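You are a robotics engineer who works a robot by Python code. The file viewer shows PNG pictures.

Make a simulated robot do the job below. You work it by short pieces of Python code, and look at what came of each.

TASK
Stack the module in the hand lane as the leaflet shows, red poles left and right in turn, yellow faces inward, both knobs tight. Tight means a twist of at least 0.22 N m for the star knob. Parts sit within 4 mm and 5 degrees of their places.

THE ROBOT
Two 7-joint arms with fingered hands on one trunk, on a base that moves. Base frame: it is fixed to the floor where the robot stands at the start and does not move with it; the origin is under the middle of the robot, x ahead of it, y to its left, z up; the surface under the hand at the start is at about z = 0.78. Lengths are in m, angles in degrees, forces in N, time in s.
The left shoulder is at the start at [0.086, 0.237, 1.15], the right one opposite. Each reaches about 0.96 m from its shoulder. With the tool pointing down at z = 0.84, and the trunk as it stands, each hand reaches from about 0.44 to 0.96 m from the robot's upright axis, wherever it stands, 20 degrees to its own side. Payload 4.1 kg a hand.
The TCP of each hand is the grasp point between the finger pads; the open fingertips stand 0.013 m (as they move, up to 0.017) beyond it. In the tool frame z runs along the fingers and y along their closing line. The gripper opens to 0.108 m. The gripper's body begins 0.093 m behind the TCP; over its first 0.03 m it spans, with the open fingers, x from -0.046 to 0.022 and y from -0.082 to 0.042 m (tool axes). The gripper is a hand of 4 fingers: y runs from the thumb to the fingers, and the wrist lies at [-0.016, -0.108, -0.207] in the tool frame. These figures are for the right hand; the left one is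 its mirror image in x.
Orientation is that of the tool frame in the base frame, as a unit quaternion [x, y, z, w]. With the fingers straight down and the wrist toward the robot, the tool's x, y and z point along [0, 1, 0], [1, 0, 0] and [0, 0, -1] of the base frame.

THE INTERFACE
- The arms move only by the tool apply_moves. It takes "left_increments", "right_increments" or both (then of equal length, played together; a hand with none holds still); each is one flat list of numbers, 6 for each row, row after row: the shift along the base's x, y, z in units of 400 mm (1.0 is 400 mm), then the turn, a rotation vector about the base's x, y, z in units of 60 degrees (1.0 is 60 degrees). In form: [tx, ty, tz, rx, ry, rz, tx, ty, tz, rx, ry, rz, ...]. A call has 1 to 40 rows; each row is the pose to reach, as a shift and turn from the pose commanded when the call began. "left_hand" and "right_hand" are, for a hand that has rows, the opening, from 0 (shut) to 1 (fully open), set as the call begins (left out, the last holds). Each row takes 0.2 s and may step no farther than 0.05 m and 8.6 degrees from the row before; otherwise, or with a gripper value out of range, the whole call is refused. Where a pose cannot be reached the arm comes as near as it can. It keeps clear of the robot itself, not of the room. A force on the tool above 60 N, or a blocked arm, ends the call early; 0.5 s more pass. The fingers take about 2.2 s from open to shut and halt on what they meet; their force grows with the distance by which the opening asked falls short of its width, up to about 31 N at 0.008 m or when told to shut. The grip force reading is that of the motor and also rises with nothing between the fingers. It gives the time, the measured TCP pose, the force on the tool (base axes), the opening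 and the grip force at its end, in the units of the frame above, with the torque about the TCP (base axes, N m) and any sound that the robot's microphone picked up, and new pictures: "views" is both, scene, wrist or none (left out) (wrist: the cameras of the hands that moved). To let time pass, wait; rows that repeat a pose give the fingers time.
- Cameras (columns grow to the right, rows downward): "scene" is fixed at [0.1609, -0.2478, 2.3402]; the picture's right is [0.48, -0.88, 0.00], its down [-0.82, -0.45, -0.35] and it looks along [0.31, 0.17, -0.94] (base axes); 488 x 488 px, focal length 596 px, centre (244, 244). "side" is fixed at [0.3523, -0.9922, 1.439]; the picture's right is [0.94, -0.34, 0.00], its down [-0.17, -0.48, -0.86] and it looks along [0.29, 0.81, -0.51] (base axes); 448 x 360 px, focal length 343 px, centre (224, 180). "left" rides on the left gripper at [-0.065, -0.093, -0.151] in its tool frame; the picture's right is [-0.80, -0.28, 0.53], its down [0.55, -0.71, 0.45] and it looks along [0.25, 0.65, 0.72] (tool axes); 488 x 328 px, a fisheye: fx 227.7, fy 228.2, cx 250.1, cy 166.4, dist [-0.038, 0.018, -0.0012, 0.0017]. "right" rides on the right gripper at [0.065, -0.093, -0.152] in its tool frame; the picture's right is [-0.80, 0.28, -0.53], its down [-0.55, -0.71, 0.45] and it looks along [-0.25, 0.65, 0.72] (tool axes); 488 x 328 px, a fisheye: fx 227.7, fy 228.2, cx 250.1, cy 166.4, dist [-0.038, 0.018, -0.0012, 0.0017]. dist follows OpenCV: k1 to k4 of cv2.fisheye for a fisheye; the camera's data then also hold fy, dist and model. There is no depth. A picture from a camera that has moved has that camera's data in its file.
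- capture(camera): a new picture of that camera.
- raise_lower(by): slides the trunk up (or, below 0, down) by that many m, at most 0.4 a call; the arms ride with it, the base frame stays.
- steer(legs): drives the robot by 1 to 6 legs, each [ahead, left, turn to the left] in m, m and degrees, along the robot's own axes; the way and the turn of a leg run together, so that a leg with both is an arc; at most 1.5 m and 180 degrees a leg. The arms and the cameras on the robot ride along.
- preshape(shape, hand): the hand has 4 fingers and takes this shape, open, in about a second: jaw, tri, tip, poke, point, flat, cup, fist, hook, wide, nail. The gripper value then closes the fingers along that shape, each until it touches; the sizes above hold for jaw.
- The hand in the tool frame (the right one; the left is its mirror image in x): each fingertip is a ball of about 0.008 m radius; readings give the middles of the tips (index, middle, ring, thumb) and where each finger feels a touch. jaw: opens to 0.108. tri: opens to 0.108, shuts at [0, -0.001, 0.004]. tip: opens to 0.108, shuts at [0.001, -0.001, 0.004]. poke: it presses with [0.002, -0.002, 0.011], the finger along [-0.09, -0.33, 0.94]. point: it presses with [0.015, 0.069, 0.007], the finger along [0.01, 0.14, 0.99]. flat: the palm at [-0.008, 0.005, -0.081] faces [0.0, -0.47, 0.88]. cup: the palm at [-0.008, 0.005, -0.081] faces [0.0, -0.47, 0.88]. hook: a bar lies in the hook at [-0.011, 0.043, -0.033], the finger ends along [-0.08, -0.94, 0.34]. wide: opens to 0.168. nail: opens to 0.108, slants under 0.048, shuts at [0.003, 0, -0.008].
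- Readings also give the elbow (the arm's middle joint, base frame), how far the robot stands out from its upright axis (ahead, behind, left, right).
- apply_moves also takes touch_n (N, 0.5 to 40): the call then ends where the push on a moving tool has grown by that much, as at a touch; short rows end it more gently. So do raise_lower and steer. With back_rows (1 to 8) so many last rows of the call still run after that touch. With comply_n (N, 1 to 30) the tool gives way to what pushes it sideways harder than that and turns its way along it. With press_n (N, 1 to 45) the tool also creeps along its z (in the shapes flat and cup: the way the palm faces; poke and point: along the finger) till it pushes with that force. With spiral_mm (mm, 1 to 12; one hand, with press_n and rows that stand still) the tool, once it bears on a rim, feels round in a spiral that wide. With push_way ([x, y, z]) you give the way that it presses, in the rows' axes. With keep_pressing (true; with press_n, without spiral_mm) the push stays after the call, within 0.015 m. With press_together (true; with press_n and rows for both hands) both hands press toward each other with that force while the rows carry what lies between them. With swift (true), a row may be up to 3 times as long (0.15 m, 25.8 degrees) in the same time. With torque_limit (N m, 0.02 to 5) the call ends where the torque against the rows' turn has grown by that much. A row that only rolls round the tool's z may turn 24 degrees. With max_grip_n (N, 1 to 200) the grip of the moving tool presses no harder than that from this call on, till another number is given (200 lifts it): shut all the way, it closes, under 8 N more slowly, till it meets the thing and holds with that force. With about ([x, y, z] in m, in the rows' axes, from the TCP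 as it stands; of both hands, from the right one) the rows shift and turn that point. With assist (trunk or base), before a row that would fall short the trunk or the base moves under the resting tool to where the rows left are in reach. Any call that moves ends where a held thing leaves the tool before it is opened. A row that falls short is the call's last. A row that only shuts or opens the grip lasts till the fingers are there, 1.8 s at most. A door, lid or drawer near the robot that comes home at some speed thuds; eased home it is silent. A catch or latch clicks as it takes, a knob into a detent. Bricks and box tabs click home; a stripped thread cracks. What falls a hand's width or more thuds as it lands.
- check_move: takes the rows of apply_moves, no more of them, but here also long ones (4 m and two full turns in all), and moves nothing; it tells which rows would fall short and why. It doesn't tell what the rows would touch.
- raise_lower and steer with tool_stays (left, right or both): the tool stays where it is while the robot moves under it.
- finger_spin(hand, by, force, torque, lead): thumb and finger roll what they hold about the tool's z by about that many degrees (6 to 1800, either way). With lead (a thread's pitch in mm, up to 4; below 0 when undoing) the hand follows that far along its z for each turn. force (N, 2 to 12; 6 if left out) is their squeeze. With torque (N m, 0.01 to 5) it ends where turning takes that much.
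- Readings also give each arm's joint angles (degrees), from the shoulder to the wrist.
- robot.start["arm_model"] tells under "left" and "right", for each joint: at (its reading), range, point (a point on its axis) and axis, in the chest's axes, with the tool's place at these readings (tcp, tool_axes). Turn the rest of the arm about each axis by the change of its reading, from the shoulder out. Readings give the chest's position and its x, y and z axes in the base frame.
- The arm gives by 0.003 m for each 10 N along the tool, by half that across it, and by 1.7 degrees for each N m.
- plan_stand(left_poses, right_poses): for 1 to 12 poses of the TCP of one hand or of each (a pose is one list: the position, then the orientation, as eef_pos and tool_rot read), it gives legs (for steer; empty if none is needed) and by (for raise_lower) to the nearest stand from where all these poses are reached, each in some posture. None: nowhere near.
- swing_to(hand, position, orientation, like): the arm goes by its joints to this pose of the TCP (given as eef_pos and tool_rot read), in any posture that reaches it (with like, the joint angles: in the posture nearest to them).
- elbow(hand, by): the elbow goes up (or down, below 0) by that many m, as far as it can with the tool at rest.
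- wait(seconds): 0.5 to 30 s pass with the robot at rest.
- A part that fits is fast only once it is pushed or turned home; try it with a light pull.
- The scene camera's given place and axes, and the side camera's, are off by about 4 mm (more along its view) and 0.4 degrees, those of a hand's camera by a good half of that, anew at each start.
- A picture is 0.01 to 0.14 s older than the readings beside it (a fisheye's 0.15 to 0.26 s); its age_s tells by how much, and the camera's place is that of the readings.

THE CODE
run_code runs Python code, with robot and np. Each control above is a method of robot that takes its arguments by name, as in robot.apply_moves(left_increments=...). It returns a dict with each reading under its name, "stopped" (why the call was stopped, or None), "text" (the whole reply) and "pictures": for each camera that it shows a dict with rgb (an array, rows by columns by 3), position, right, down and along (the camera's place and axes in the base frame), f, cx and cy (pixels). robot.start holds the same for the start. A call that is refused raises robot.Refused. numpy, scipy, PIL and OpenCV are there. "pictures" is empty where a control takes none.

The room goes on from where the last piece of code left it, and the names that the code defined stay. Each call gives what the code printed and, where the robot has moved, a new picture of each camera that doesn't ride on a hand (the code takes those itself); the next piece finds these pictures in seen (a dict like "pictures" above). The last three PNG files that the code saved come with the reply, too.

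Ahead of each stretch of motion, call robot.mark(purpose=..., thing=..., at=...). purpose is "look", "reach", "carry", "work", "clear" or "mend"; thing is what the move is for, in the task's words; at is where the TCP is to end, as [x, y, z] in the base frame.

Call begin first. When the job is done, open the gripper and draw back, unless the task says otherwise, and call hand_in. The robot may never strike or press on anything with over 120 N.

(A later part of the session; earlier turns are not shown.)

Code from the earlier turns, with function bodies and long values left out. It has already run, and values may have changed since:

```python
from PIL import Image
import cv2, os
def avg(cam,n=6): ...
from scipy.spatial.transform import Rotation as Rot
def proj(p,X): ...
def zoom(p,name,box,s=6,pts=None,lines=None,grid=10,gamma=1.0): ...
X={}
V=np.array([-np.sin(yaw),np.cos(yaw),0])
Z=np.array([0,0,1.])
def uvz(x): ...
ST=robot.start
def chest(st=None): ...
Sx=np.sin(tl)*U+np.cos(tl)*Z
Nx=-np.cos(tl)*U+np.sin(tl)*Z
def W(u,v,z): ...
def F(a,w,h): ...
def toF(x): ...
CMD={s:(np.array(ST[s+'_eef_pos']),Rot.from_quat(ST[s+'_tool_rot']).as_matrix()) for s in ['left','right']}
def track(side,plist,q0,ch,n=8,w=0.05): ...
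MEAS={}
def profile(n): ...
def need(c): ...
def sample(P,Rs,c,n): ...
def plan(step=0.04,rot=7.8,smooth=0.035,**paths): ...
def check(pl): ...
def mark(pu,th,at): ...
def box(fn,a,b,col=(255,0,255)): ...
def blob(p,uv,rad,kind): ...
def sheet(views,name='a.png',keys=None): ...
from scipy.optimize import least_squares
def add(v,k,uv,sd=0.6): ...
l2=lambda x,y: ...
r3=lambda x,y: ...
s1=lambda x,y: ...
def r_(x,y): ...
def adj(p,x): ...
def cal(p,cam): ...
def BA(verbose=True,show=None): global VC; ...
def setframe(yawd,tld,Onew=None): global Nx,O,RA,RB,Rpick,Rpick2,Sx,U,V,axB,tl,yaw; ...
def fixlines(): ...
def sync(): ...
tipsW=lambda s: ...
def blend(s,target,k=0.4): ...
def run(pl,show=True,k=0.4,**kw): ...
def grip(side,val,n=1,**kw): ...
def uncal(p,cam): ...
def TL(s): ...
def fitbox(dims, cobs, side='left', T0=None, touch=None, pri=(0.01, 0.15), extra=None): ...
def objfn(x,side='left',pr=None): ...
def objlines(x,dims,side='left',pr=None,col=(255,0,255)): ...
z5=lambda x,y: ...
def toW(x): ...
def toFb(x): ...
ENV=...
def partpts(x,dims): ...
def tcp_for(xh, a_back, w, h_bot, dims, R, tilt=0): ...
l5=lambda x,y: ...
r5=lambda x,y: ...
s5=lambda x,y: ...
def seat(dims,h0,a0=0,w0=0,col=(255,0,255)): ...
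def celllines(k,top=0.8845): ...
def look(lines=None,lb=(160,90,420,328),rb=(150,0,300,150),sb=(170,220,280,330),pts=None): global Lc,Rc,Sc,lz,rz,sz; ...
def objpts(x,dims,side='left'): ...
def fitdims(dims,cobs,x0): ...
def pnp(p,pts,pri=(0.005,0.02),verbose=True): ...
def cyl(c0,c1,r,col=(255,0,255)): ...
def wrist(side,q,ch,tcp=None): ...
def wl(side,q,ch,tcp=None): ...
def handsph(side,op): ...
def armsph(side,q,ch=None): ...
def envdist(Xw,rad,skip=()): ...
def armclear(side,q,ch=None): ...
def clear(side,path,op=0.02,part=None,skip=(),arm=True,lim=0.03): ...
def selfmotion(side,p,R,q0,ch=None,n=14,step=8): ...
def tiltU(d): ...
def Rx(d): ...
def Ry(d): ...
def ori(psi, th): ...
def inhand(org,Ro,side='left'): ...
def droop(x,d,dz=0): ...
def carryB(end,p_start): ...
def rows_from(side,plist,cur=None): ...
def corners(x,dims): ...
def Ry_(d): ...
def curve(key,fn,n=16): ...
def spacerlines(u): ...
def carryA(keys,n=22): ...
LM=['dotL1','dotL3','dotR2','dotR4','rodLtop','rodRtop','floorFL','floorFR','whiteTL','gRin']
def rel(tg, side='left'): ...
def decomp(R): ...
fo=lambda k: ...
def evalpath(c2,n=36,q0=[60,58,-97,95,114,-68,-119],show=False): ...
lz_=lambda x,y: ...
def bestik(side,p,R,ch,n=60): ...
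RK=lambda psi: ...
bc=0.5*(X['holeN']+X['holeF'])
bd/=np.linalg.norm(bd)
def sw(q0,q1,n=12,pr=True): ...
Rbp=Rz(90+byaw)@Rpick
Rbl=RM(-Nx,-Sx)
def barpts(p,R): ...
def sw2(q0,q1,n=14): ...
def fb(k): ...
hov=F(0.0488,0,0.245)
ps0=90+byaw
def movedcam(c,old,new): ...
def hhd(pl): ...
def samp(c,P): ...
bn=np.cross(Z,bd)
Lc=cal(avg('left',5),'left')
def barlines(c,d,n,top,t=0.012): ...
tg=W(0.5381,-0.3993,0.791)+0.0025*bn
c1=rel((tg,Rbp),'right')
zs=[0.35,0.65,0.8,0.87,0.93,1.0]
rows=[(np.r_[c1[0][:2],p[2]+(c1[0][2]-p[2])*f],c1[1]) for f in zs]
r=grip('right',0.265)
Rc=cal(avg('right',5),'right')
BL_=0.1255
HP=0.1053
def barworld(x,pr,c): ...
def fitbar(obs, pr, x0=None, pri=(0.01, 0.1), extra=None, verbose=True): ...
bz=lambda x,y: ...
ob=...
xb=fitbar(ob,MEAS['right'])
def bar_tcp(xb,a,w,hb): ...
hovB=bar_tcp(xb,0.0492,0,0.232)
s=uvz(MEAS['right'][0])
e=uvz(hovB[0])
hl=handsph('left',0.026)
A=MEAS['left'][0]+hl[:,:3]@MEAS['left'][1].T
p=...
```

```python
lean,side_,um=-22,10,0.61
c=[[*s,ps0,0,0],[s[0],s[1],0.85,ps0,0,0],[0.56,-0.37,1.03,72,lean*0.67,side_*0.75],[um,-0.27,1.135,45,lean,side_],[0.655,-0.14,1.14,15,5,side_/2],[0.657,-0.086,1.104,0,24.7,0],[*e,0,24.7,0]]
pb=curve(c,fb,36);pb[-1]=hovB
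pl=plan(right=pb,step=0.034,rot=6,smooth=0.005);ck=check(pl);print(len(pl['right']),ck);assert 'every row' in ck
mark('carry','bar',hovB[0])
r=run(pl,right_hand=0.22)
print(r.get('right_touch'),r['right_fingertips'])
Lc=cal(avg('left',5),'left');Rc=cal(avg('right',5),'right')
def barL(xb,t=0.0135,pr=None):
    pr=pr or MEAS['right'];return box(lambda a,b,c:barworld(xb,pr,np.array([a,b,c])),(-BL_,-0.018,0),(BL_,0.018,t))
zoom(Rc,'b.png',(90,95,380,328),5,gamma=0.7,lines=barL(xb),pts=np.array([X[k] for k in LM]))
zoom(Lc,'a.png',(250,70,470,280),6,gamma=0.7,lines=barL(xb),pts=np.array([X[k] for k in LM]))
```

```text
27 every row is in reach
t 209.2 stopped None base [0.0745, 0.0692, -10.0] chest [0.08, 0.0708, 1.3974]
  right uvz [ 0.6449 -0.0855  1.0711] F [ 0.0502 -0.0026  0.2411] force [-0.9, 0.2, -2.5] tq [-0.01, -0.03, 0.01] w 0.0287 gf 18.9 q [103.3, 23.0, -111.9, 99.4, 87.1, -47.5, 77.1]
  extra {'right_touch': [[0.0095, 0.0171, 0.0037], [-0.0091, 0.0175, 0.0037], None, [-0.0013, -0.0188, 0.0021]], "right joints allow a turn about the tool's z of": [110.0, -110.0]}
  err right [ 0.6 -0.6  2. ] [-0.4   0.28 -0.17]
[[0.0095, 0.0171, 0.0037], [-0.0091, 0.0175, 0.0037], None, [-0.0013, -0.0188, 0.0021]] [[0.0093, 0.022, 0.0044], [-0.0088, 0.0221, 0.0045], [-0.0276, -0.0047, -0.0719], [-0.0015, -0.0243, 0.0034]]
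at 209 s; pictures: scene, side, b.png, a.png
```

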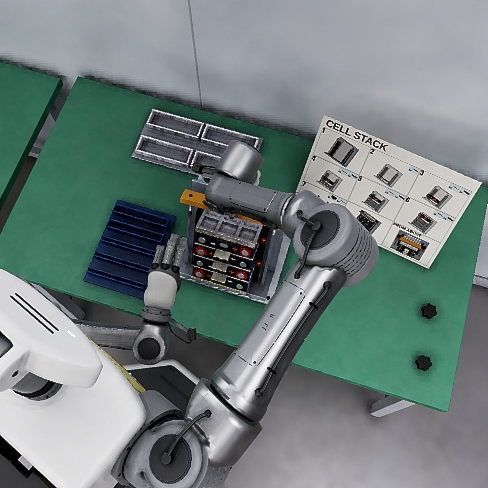

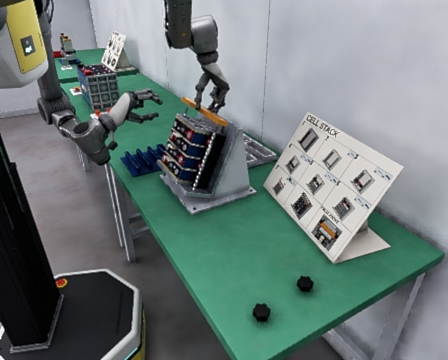

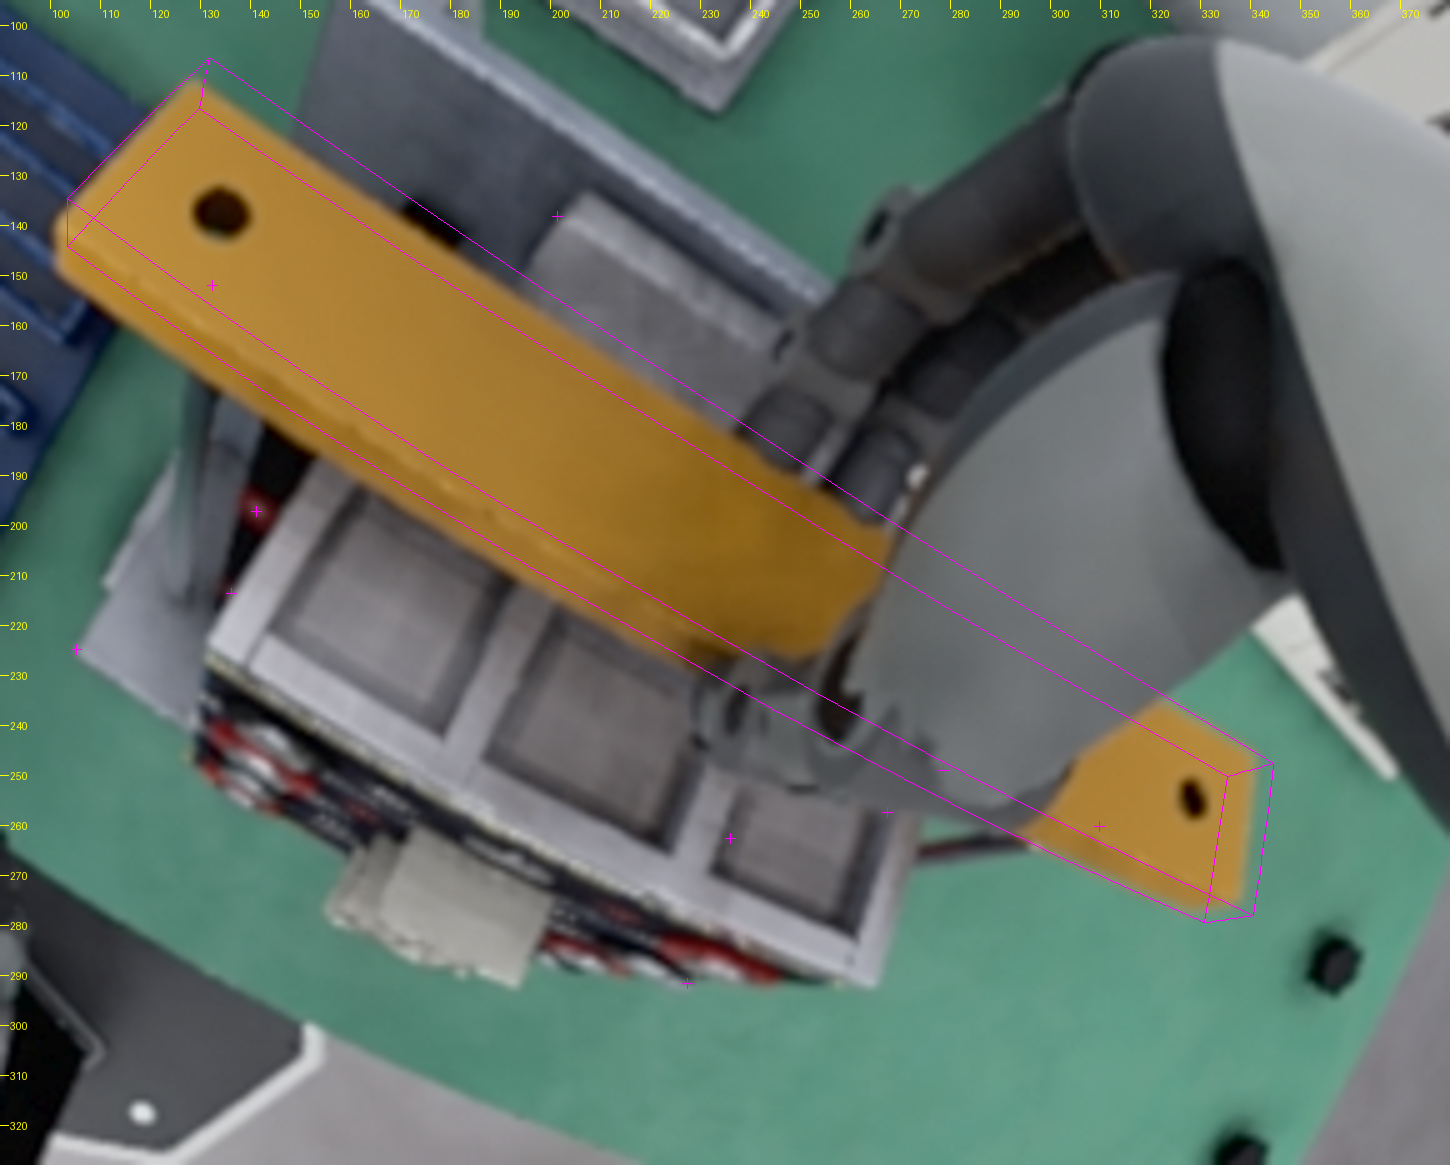

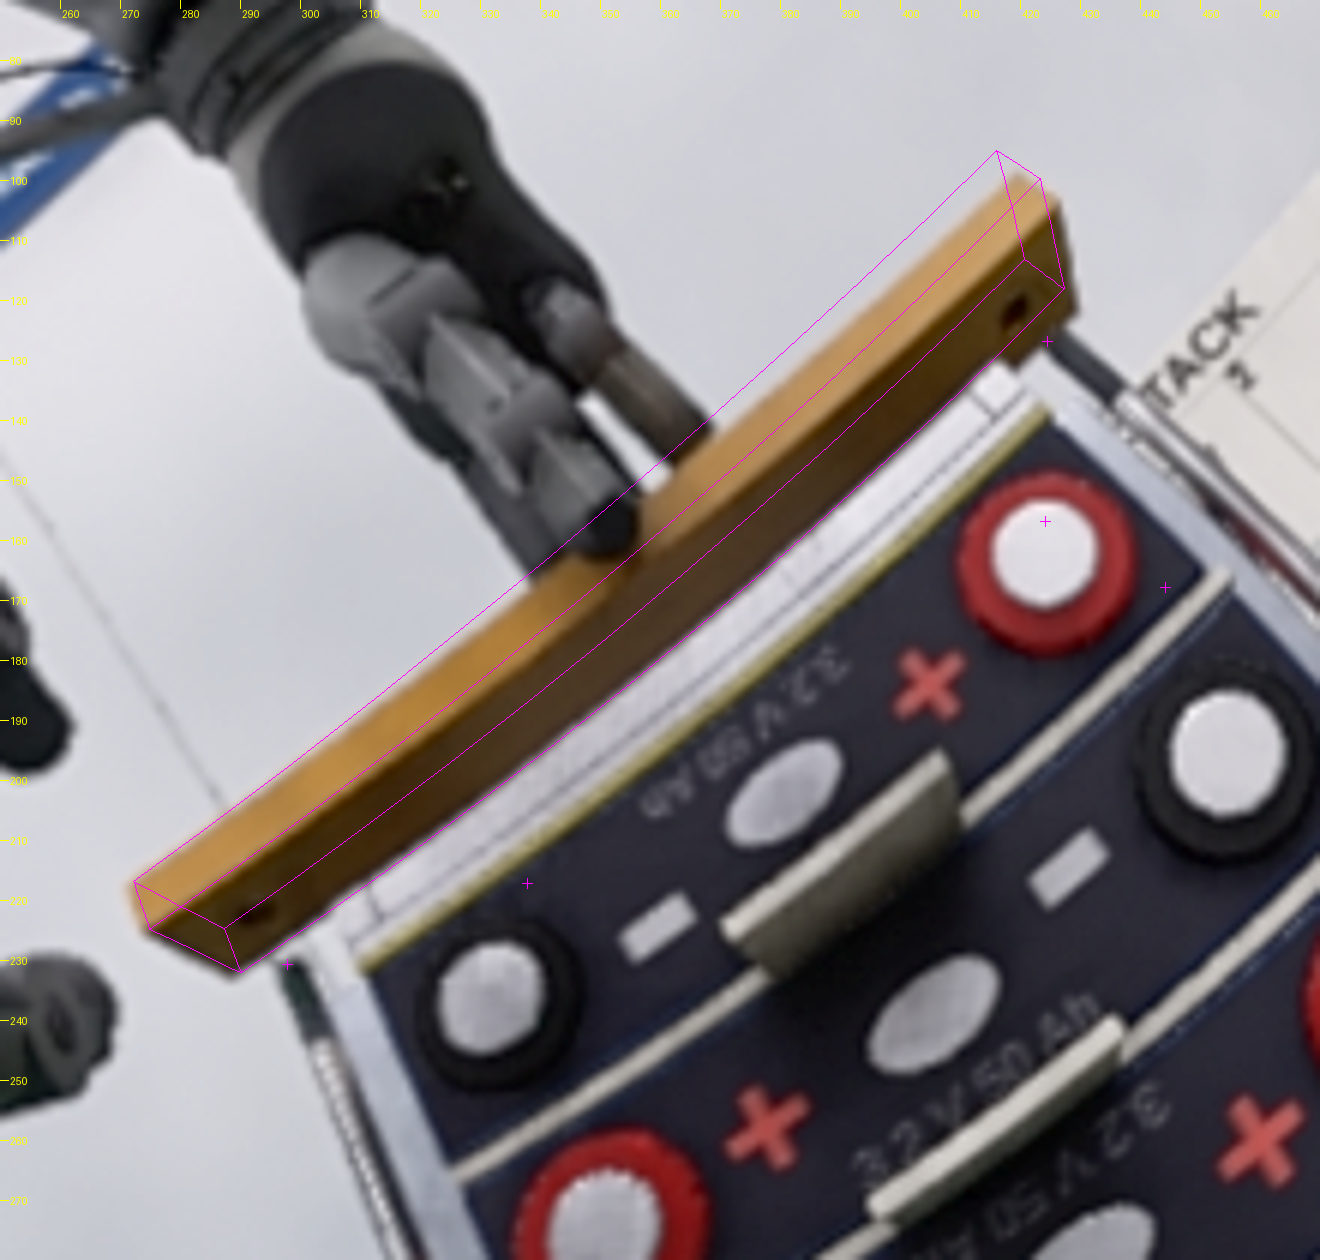

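```python
Lc=cal(avg('left',10),'left');Rc=cal(avg('right',10),'right')
def tiles(name,items,s=12,n=40,cols=3,gamma=0.6):
    rows_=(len(items)+cols-1)//cols;im=Image.new('RGB',(cols*n*s,rows_*n*s));org=[]
    for i,it in enumerate(items):
        c,u,v=it[:3];kw=it[3] if len(it)>3 else {}
        b=(int(u)-n//2,int(v)-n//2,int(u)+n//2,int(v)+n//2);zoom(c,'t.png',b,s,gamma=gamma,grid=5,**kw);im.paste(Image.open('t.png'),((i%cols)*n*s,(i//cols)*n*s));org.append(b[:2])
    os.remove('t.png');im.save(name)
    def cv(x,y):
        i=int(y//(n*s))*cols+int(x//(n*s));return (org[i][0]+(x%(n*s))/s,org[i][1]+(y%(n*s))/s)
    return cv
ta=tiles('a.png',[(Lc,290,228),(Lc,424,122),(Lc,316,228),(Lc,422,140),(Lc,316,280),(Lc,460,165)])
tb=tiles('b.png',[(Rc,125,128),(Rc,330,262),(Rc,128,195),(Rc,132,228),(Rc,275,278),(Rc,205,145)])
```

```text
at 209 s; pictures: a.png, b.png
```

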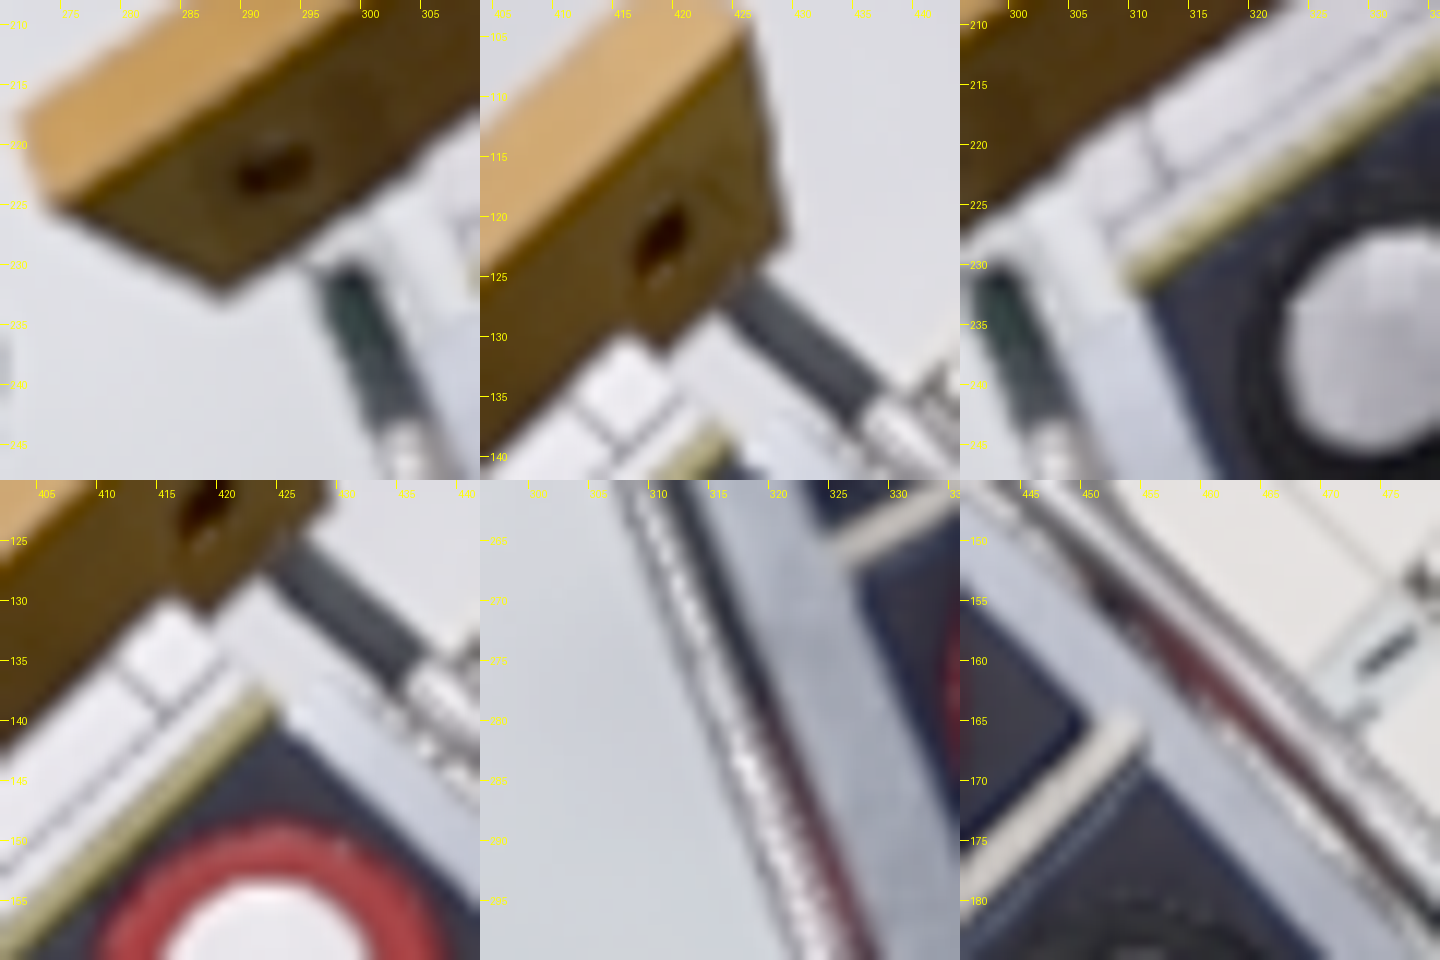

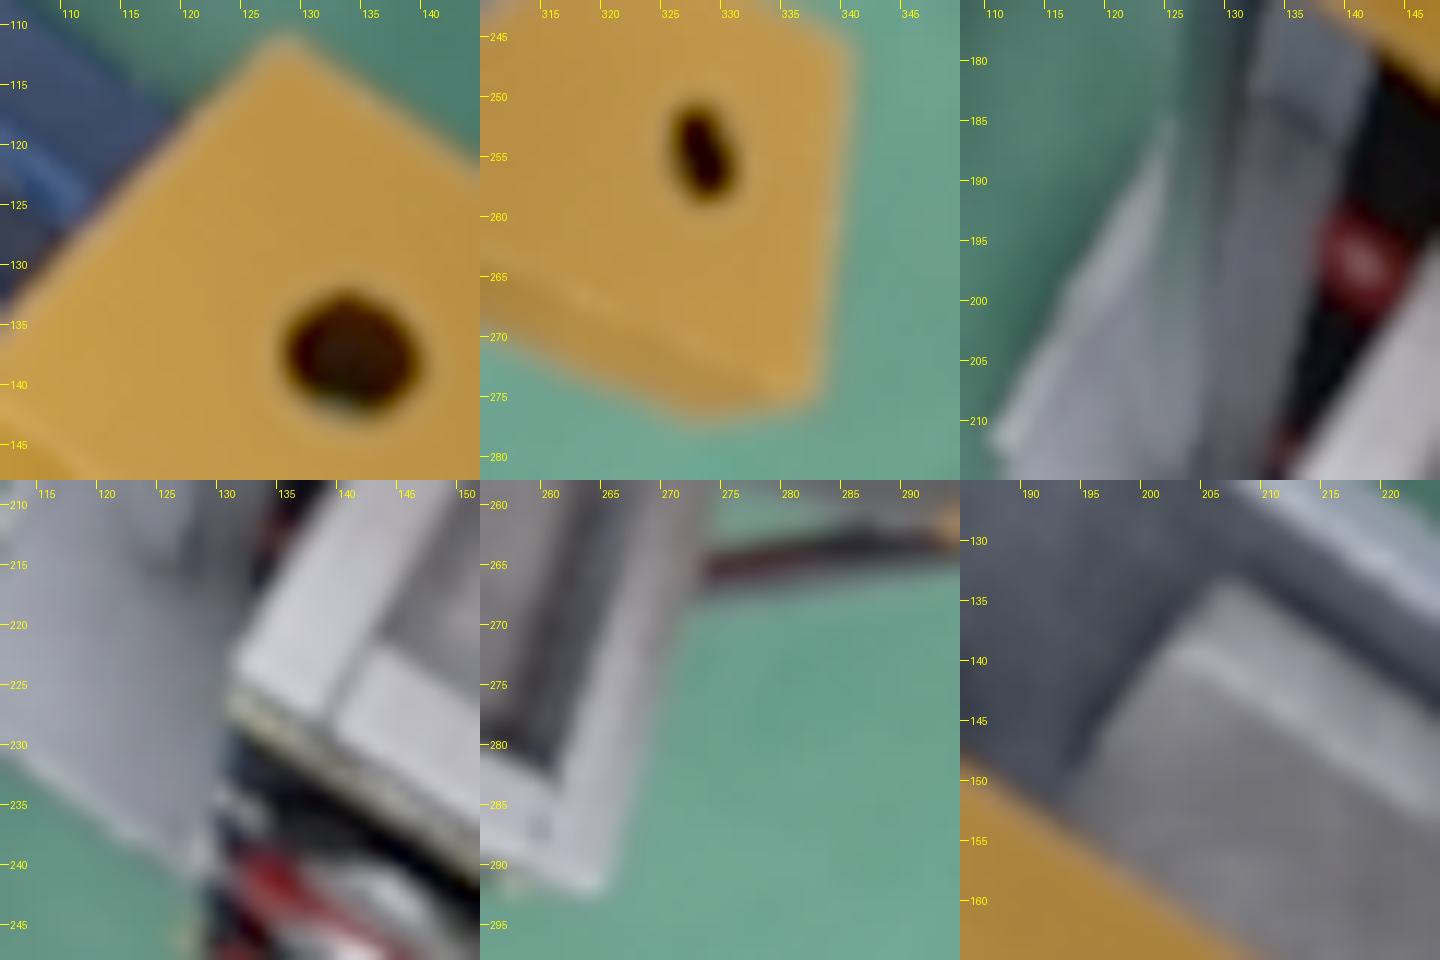

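```python
def lineres(c,P0,P1,uv):
    q=proj(c,P0+np.linspace(-0.2,1.2,29)[:,None]*(P1-P0));i=np.clip(np.linalg.norm(q-uv,axis=1).argmin(),1,27)
    t=q[i+1]-q[i-1];t/=np.linalg.norm(t);d=np.array(uv)-q[i];return t[0]*d[1]-t[1]*d[0]
def localBA(OL,OR,xb0,verbose=True):
    pr=MEAS['right']
    def unpack(x):
        cl,cr=adj(Lc,x[0:6]),adj(Rc,x[6:12]);b=x[12:18];g=x[18:]
        rod={'L':(F(0.0482+g[0],0.1050+g[1],0),F(0.0490+g[2],0.1053+g[3],0.2156+g[8])),'R':(F(0.0482+g[4],-0.1053+g[5],0),F(0.0494+g[6],-0.1051+g[7],0.2156+g[8]))}
        pl=lambda sw,top:F(0.0965+g[9]+sw*g[14],sw*(0.074+g[13])+g[10],0.178+g[11]+top*(0.014+g[12]))
        return cl,cr,b,g,rod,pl
    def f(x):
        cl,cr,b,g,rod,pl=unpack(x);e=[]
        for c,OO in ((cl,OL),(cr,OR)):
            for kind,arg,uv,sd in OO:
                if kind=='line': e.append(lineres(c,*rod[arg],uv)/sd);continue
                if kind=='bar': P=barworld(b,pr,np.array([arg[0]*(HP+g[15] if arg[1]==0 else BL_+g[16]),arg[1]*(0.018+g[18]),arg[2]*(0.0135+g[17])]))
                elif kind=='tip': P=rod[arg][1]
                elif kind=='base': P=rod[arg][0]
                elif kind=='plate': P=pl(*arg)
                else: P=X[arg]
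                e+=list((proj(c,P)[0]-uv)/sd)
        pg=np.r_[[0.0006]*9,0.001,0.001,0.001,0.0005,0.0005,0.0005,0.0004,0.001,0.001,0.0005]
        return np.r_[e,x[0:3]/0.003,x[3:6]/0.008,x[6:9]/0.003,x[9:12]/0.008,(b[:3]-xb0[:3])/0.01,(b[3:]-xb0[3:])/0.1,g/pg]
    s=least_squares(f,np.r_[np.zeros(12),xb0,np.zeros(19)],x_scale=0.001);Cv=np.linalg.inv(s.jac.T@s.jac)
    def out(x):
        cl,cr,b,g,rod,pl=unpack(x)
        return np.r_[toF(barworld(b,pr,np.array([HP+g[15],0,0.0135+g[17]])))-toF(rod['L'][1]),toF(barworld(b,pr,np.array([-HP-g[15],0,0.0135+g[17]])))-toF(rod['R'][1])]
    o=out(s.x);J=np.stack([(out(s.x+1e-5*np.eye(len(s.x))[i])-o)/1e-5 for i in range(len(s.x))],1)
    cl,cr,b,g,rod,pl=unpack(s.x)
    if verbose:
        print('res',s.fun[:-37].round(1));print('g mm',(g*1000).round(1));print('bar',(b[:3]*1000).round(1),np.degrees(b[3:]).round(2))
        print('hole-tip (a,w,h) mm L',(o[:3]*1000).round(1),'R',(o[3:]*1000).round(1),'sd',(np.sqrt(np.diag(J@Cv@J.T))*1000).round(1))
        Rb=pr[1]@Rot.from_rotvec(b[3:]).as_matrix();print('bar rot err (a,w,h axes) deg',np.degrees(np.stack([Nx,V,Sx])@Rot.from_matrix(Rb@Rbl.T).as_rotvec()).round(2))
    return o,b,cl,cr,rod,g
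OL=[('bar',(1,0,1),ta(273,171),0.3),('bar',(-1,0,1),ta(662,240),0.3),('bar',(1,-1,1),ta(42,207),0.6),('bar',(1,1,1),ta(224,303),0.5),('bar',(1,-1,0),ta(15,110),0.7),('bar',(-1,-1,1),ta(748,22),0.6),('bar',(-1,1,1),ta(792,247),0.5),
 ('tip','L',ta(338,270),0.6),('line','L',ta(356,312),0.25),('line','L',ta(398,410),0.25),('line','L',ta(652,485),0.4),('line','L',ta(840,955),0.4),
 ('tip','R',ta(736,291),0.7),('line','R',ta(768,318),0.25),('line','R',ta(862,396),0.25),
 ('plate',(-1,1),ta(168,596),0.5),('plate',(-1,0),ta(282,708),0.5),('plate',(1,0),ta(1127,293),0.5),('plate',(1,1),ta(1058,172),0.8)]
OR=[('bar',(1,0,0),tb(352,357),0.25),('bar',(-1,0,0),tb(703,153),0.25),('bar',(1,1,0),tb(285,28),0.5),('bar',(-1,1,0),tb(860,45),0.5),('bar',(-1,-1,0),tb(822,405),0.6),('bar',(-1,-1,1),tb(700,432),0.8),
 ('line','L',tb(1215,5),0.4),('line','L',tb(1190,240),0.6),('base','L',tb(172,565),1.0),('line','R',tb(710,581),0.3),('line','R',tb(935,540),0.5),
 ('plate',(1,1),tb(228,668),0.5),('plate',(-1,1),tb(608,898),0.5),('X','dotL3',tb(1360,262),0.6),('X','whiteTL',tb(1172,652),1.2),('X','floorFL',(90+77/5,95+650/5),0.7)]
o,xb,Lp,Rp,ROD,G_=localBA(OL,OR,xb)
```

```text
res [ 1.1 -0.9 -0.3  0.7 -0.1  0.3  0.1  0.4 -0.5  0.3  0.6 -0.8  0.1 -0.6  0.2  0.3 -0.   0.6 -0.1  0.4  0.1  0.1 -0.1  0.7  0.2  0.7 -0.  -1.5 -0.5  0.5  0.9
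 -0.9 -0.4 -0.3  1.   0.2 -0.3  0.3 -1.3 -0.2 -0.9  0.1 -0.1 -0.6 -0.9  0.4 -1.5 -1.1 -0.  -1.   0.2 -0.1 -0.5 -0.7  1.2  1.1  0.  -0.9  0.3  0.3]
g mm [-0.  -0.5  0.1 -0.2 -0.  -0.  -0.1 -0.3  0.2  0.4  0.6 -0.4  0.3  0.1  0.  -0.  -0.5  0.   0.1]
bar [ 3.   0.1 -0.8] [-0.02  0.47 -1.28]
hole-tip (a,w,h) mm L [ 3.8  0.7 13.6] R [-1.2  0.7 11.6] sd [0.8 0.4 0.7 0.7 0.5 0.8]
bar rot err (a,w,h axes) deg [-0.51  1.39  1.29]
at 209 s; pictures: none, as the robot has not moved
```

```python
def barmove(o,dh,rw=0.0,xb_=None):
    # rigid move that zeroes the (a,w) offsets and brings both holes to dh above the tips; rw: extra turn about V in deg
    xb_=xb if xb_ is None else xb_
    pr=MEAS['right'];cen=barworld(xb_,pr,np.array([0,0,0.0135]))
    B=np.stack([Nx,V,Sx],1);oL,oR=B@o[:3],B@o[3:]
    d_now=2*HP*V+oL-oR;ax=np.cross(d_now/np.linalg.norm(d_now),V)
    dR=Rot.from_rotvec(V*np.radians(rw)).as_matrix()@Rot.from_rotvec(ax).as_matrix()
    t=-(oL+oR)/2+dh*Sx
    p,R=CMD['right'];return (p+(dR-np.eye(3))@(pr[0]-cen)+t,dR@R)
tg=barmove(o,0.0025,-1.0)
print((toF(tg[0])-toF(CMD['right'][0]))*1000,np.degrees(np.stack([Nx,V,Sx])@Rot.from_matrix(tg[1]@CMD['right'][1].T).as_rotvec()))
mark('carry','bar',tg[0])
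r=run(plan(right=[tg],step=0.005,rot=1.0),touch_n=3)
print(r.get('right_touch'))
Lc=cal(avg('left',10),'left');Rc=cal(avg('right',10),'right')
ta=tiles('a.png',[(Lc,294,230),(Lc,426,126),(Lc,316,228),(Lc,422,140),(Lc,316,280),(Lc,460,165)])
tb=tiles('b.png',[(Rc,125,128),(Rc,330,262),(Rc,128,195),(Rc,132,228),(Rc,280,278),(Rc,205,145)])
zoom(Rc,'c.png',(90,95,380,328),4,gamma=0.7)
```

```text
[ -1.0057  -0.5812 -10.068 ] [ 0.5091 -0.9999 -1.3462]
t 210.3 stopped None base [0.0745, 0.0692, -10.0] chest [0.0787, 0.0697, 1.3954]
  right uvz [ 0.6414 -0.0848  1.0618] F [ 0.0495 -0.0019  0.2312] force [0.4, -0.4, -3.9] tq [-0.04, 0.0, 0.01] w 0.0288 gf 19.4 q [103.7, 22.6, -114.1, 101.0, 83.4, -46.1, 81.9]
  extra {'right_touch': [[0.0098, 0.0169, 0.0042], [-0.009, 0.0169, 0.0036], None, [-0.0016, -0.0191, 0.0027]], "right joints allow a turn about the tool's z of": [110.0, -120.0]}
  err right [-0.   0.8  1.4] [0.09 0.03 0.05]
[[0.0098, 0.0169, 0.0042], [-0.009, 0.0169, 0.0036], None, [-0.0016, -0.0191, 0.0027]]
at 210 s; pictures: scene, side, a.png, b.png, c.png
```

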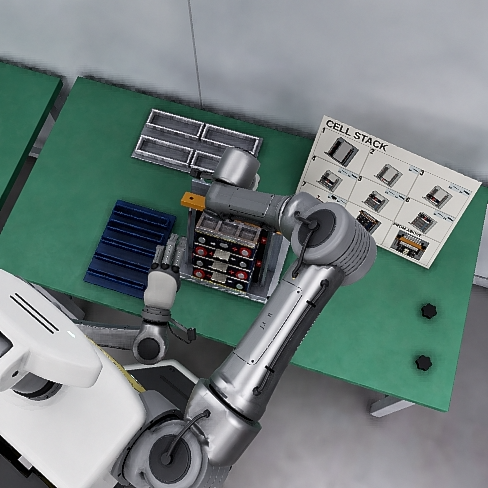

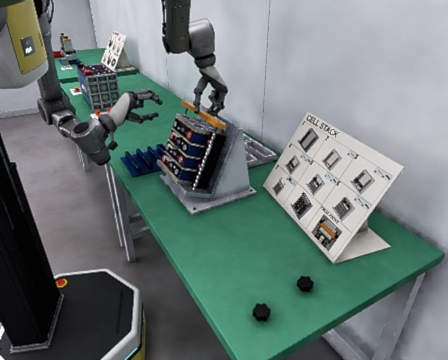

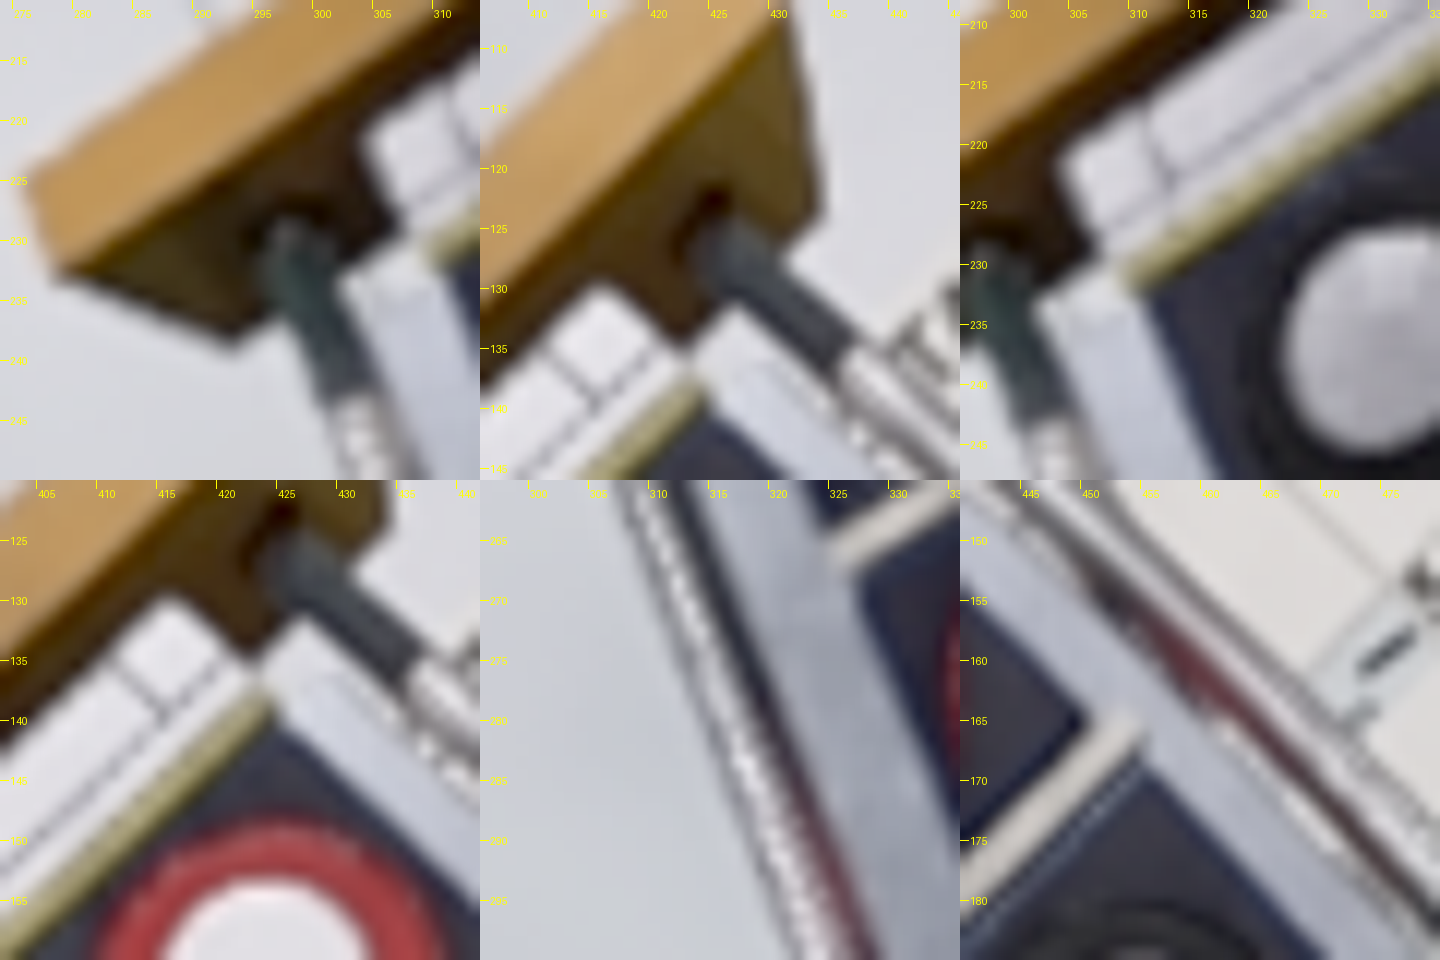

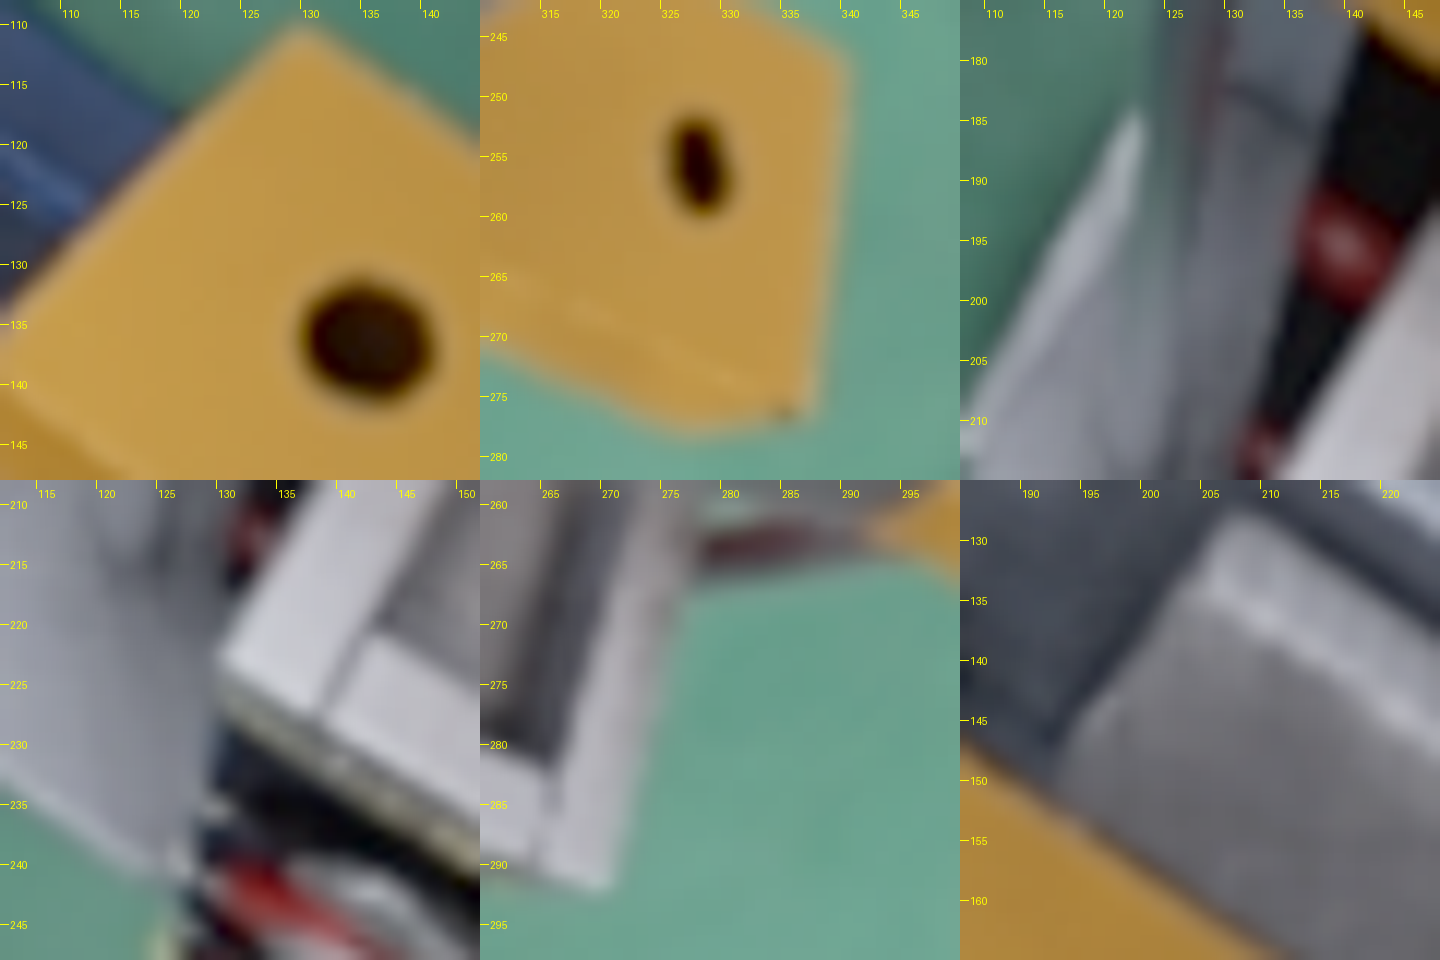

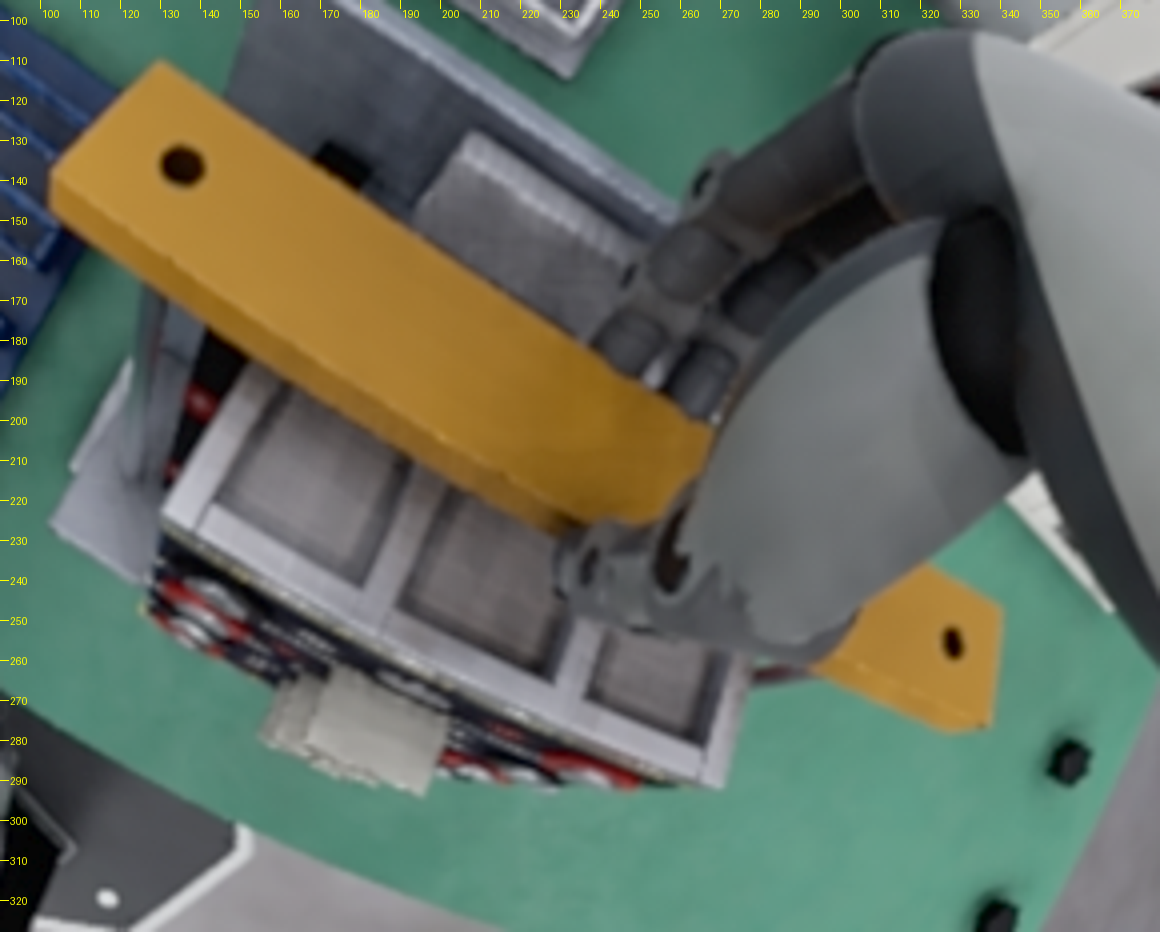

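```python
keep=[ob for ob in OL if ob[0]!='bar']
OL=keep+[('bar',(1,-1,1),ta(50,276),0.5),('bar',(1,1,1),ta(232,351),0.4),('bar',(1,-1,0),ta(20,178),0.6),('bar',(-1,-1,1),ta(792,12),0.7),('bar',(-1,1,1),ta(826,218),0.4),('bar',(1,0,1),ta(287,227),0.8),('bar',(-1,0,1),ta(705,222),0.7)]
OR=[('bar',(1,0,0),tb(367,342),0.25),('bar',(-1,0,0),tb(699,166),0.25),('bar',(1,1,0),tb(303,17),0.5),('bar',(-1,1,0),tb(853,62),0.5),('bar',(-1,-1,0),tb(816,417),0.6),('bar',(-1,-1,1),tb(690,438),0.8),
 ('line','L',tb(1192,5),0.4),('line','L',tb(1160,240),0.6),('base','L',tb(128,572),1.0),('line','R',tb(705,565),0.3),('line','R',tb(860,541),0.5),
 ('plate',(1,1),tb(215,662),0.5),('plate',(-1,1),tb(612,892),0.5),('X','dotL3',tb(1343,248),0.6),('X','whiteTL',tb(1190,583),1.2),('X','floorFL',(90+49/4,95+523/4),0.7)]
o,xb,Lp,Rp,ROD,G_=localBA(OL,OR,xb)
zoom(Dc:=cal(avg('side',6),'side'),'a.png',(170,70,250,150),12,gamma=0.7,lines=barL(xb))
```

```text
res [ 0.3  0.3 -0.3  0.3 -0.3  0.3  0.1  0.1 -0.1  0.7  0.3  1.  -0.  -1.2 -0.5  0.3  0.8 -1.   0.3  0.1  0.1  0.2 -0.3 -0.2  0.4 -1.4  0.4 -0.2 -0.1 -0.4 -0.6
  0.7  0.  -0.1  0.6 -0.  -0.3 -0.  -0.4 -0.3 -1.4 -0.   0.  -0.4  0.1  0.5 -0.6 -1.3 -0.7  0.1  0.2 -0.3 -0.2 -0.2  0.8  1.1  0.2 -0.7  0.4  0.6]
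g mm [ 0.1 -0.5  0.  -0.1 -0.1  0.  -0.  -0.4  0.2  0.7  0.7 -0.5  0.2  0.1  0.2 -0.1 -0.6 -0.1 -0.2]
bar [ 1.4 -0.2 -0.6] [-0.65  0.53 -0.78]
hole-tip (a,w,h) mm L [ 0.  -0.4  3.1] R [ 0.7 -0.1  2.1] sd [0.8 0.4 0.7 0.7 0.6 0.8]
bar rot err (a,w,h axes) deg [-0.26 -0.43 -0.28]
at 210 s; pictures: a.png
```

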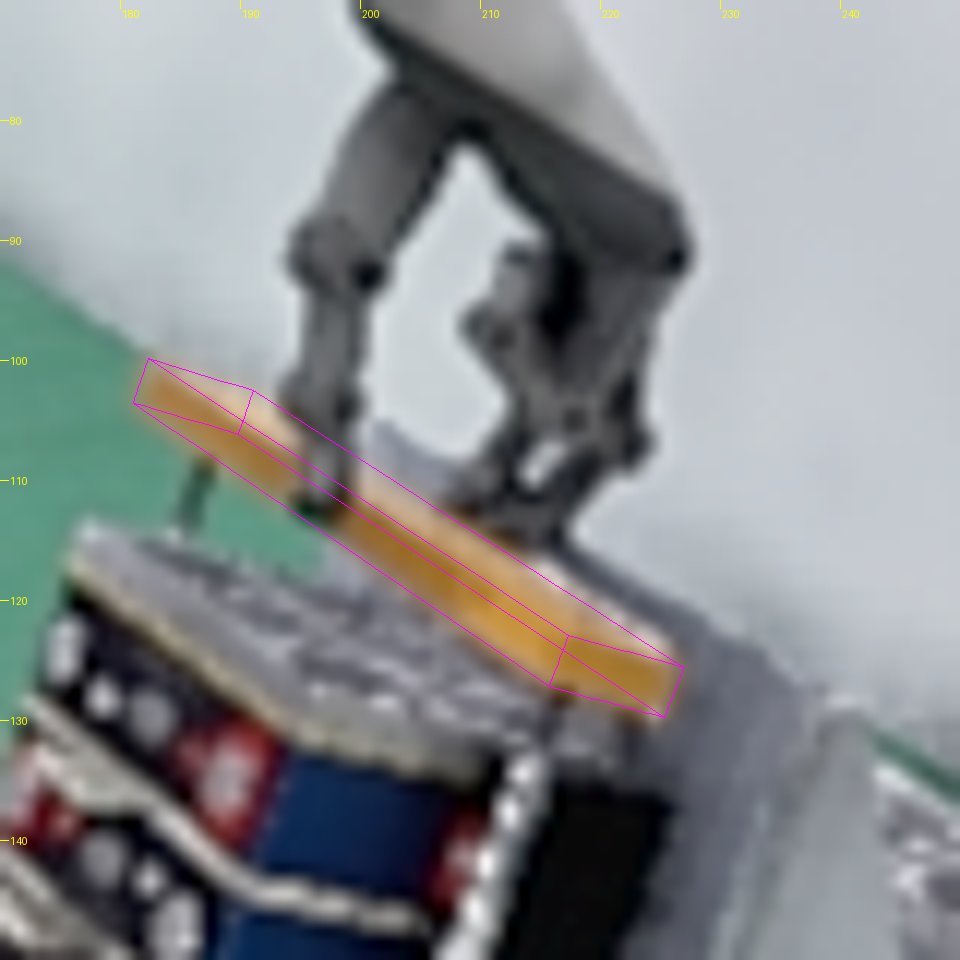

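```python
p,R=CMD['right'];corr=-0.0003*Nx+0.00025*V
rows=[(p+corr-d*Sx,R) for d in (0.002,0.004,0.007,0.010,0.014)]
mark('carry','bar',rows[-1][0])
r=run({'right':rows},touch_n=4)
print(r.get('right_touch'))
Lc=cal(avg('left',5),'left');Rc=cal(avg('right',5),'right');Dc=cal(avg('side',5),'side')
zoom(Rc,'b.png',(90,95,380,328),4,gamma=0.7)
zoom(Lc,'a.png',(250,70,470,280),5,gamma=0.7)
zoom(Dc,'c.png',(170,70,250,150),11,gamma=0.7,lines=box(F,(-0.009,-0.06,0.19),(0,0.06,0.226)))
```

```text
t 211.8 stopped None base [0.0745, 0.0692, -10.0] chest [0.0788, 0.0696, 1.3954]
  right uvz [ 0.6359 -0.0836  1.0473] F [ 0.0485 -0.0008  0.2157] force [0.2, -0.3, -3.7] tq [0.0, 0.02, 0.0] w 0.0286 gf 18.3 q [102.6, 22.2, -114.8, 101.5, 81.0, -45.7, 83.9]
  extra {'right_touch': [[0.0091, 0.017, 0.0044], [-0.009, 0.0169, 0.0045], None, [-0.0009, -0.0194, 0.0025]], "right joints allow a turn about the tool's z of": [110.0, -120.0]}
  err right [-0.2  1.4 -0.8] [0.05 0.02 0.03]
[[0.0091, 0.017, 0.0044], [-0.009, 0.0169, 0.0045], None, [-0.0009, -0.0194, 0.0025]]
at 212 s; pictures: scene, side, b.png, a.png, c.png
```

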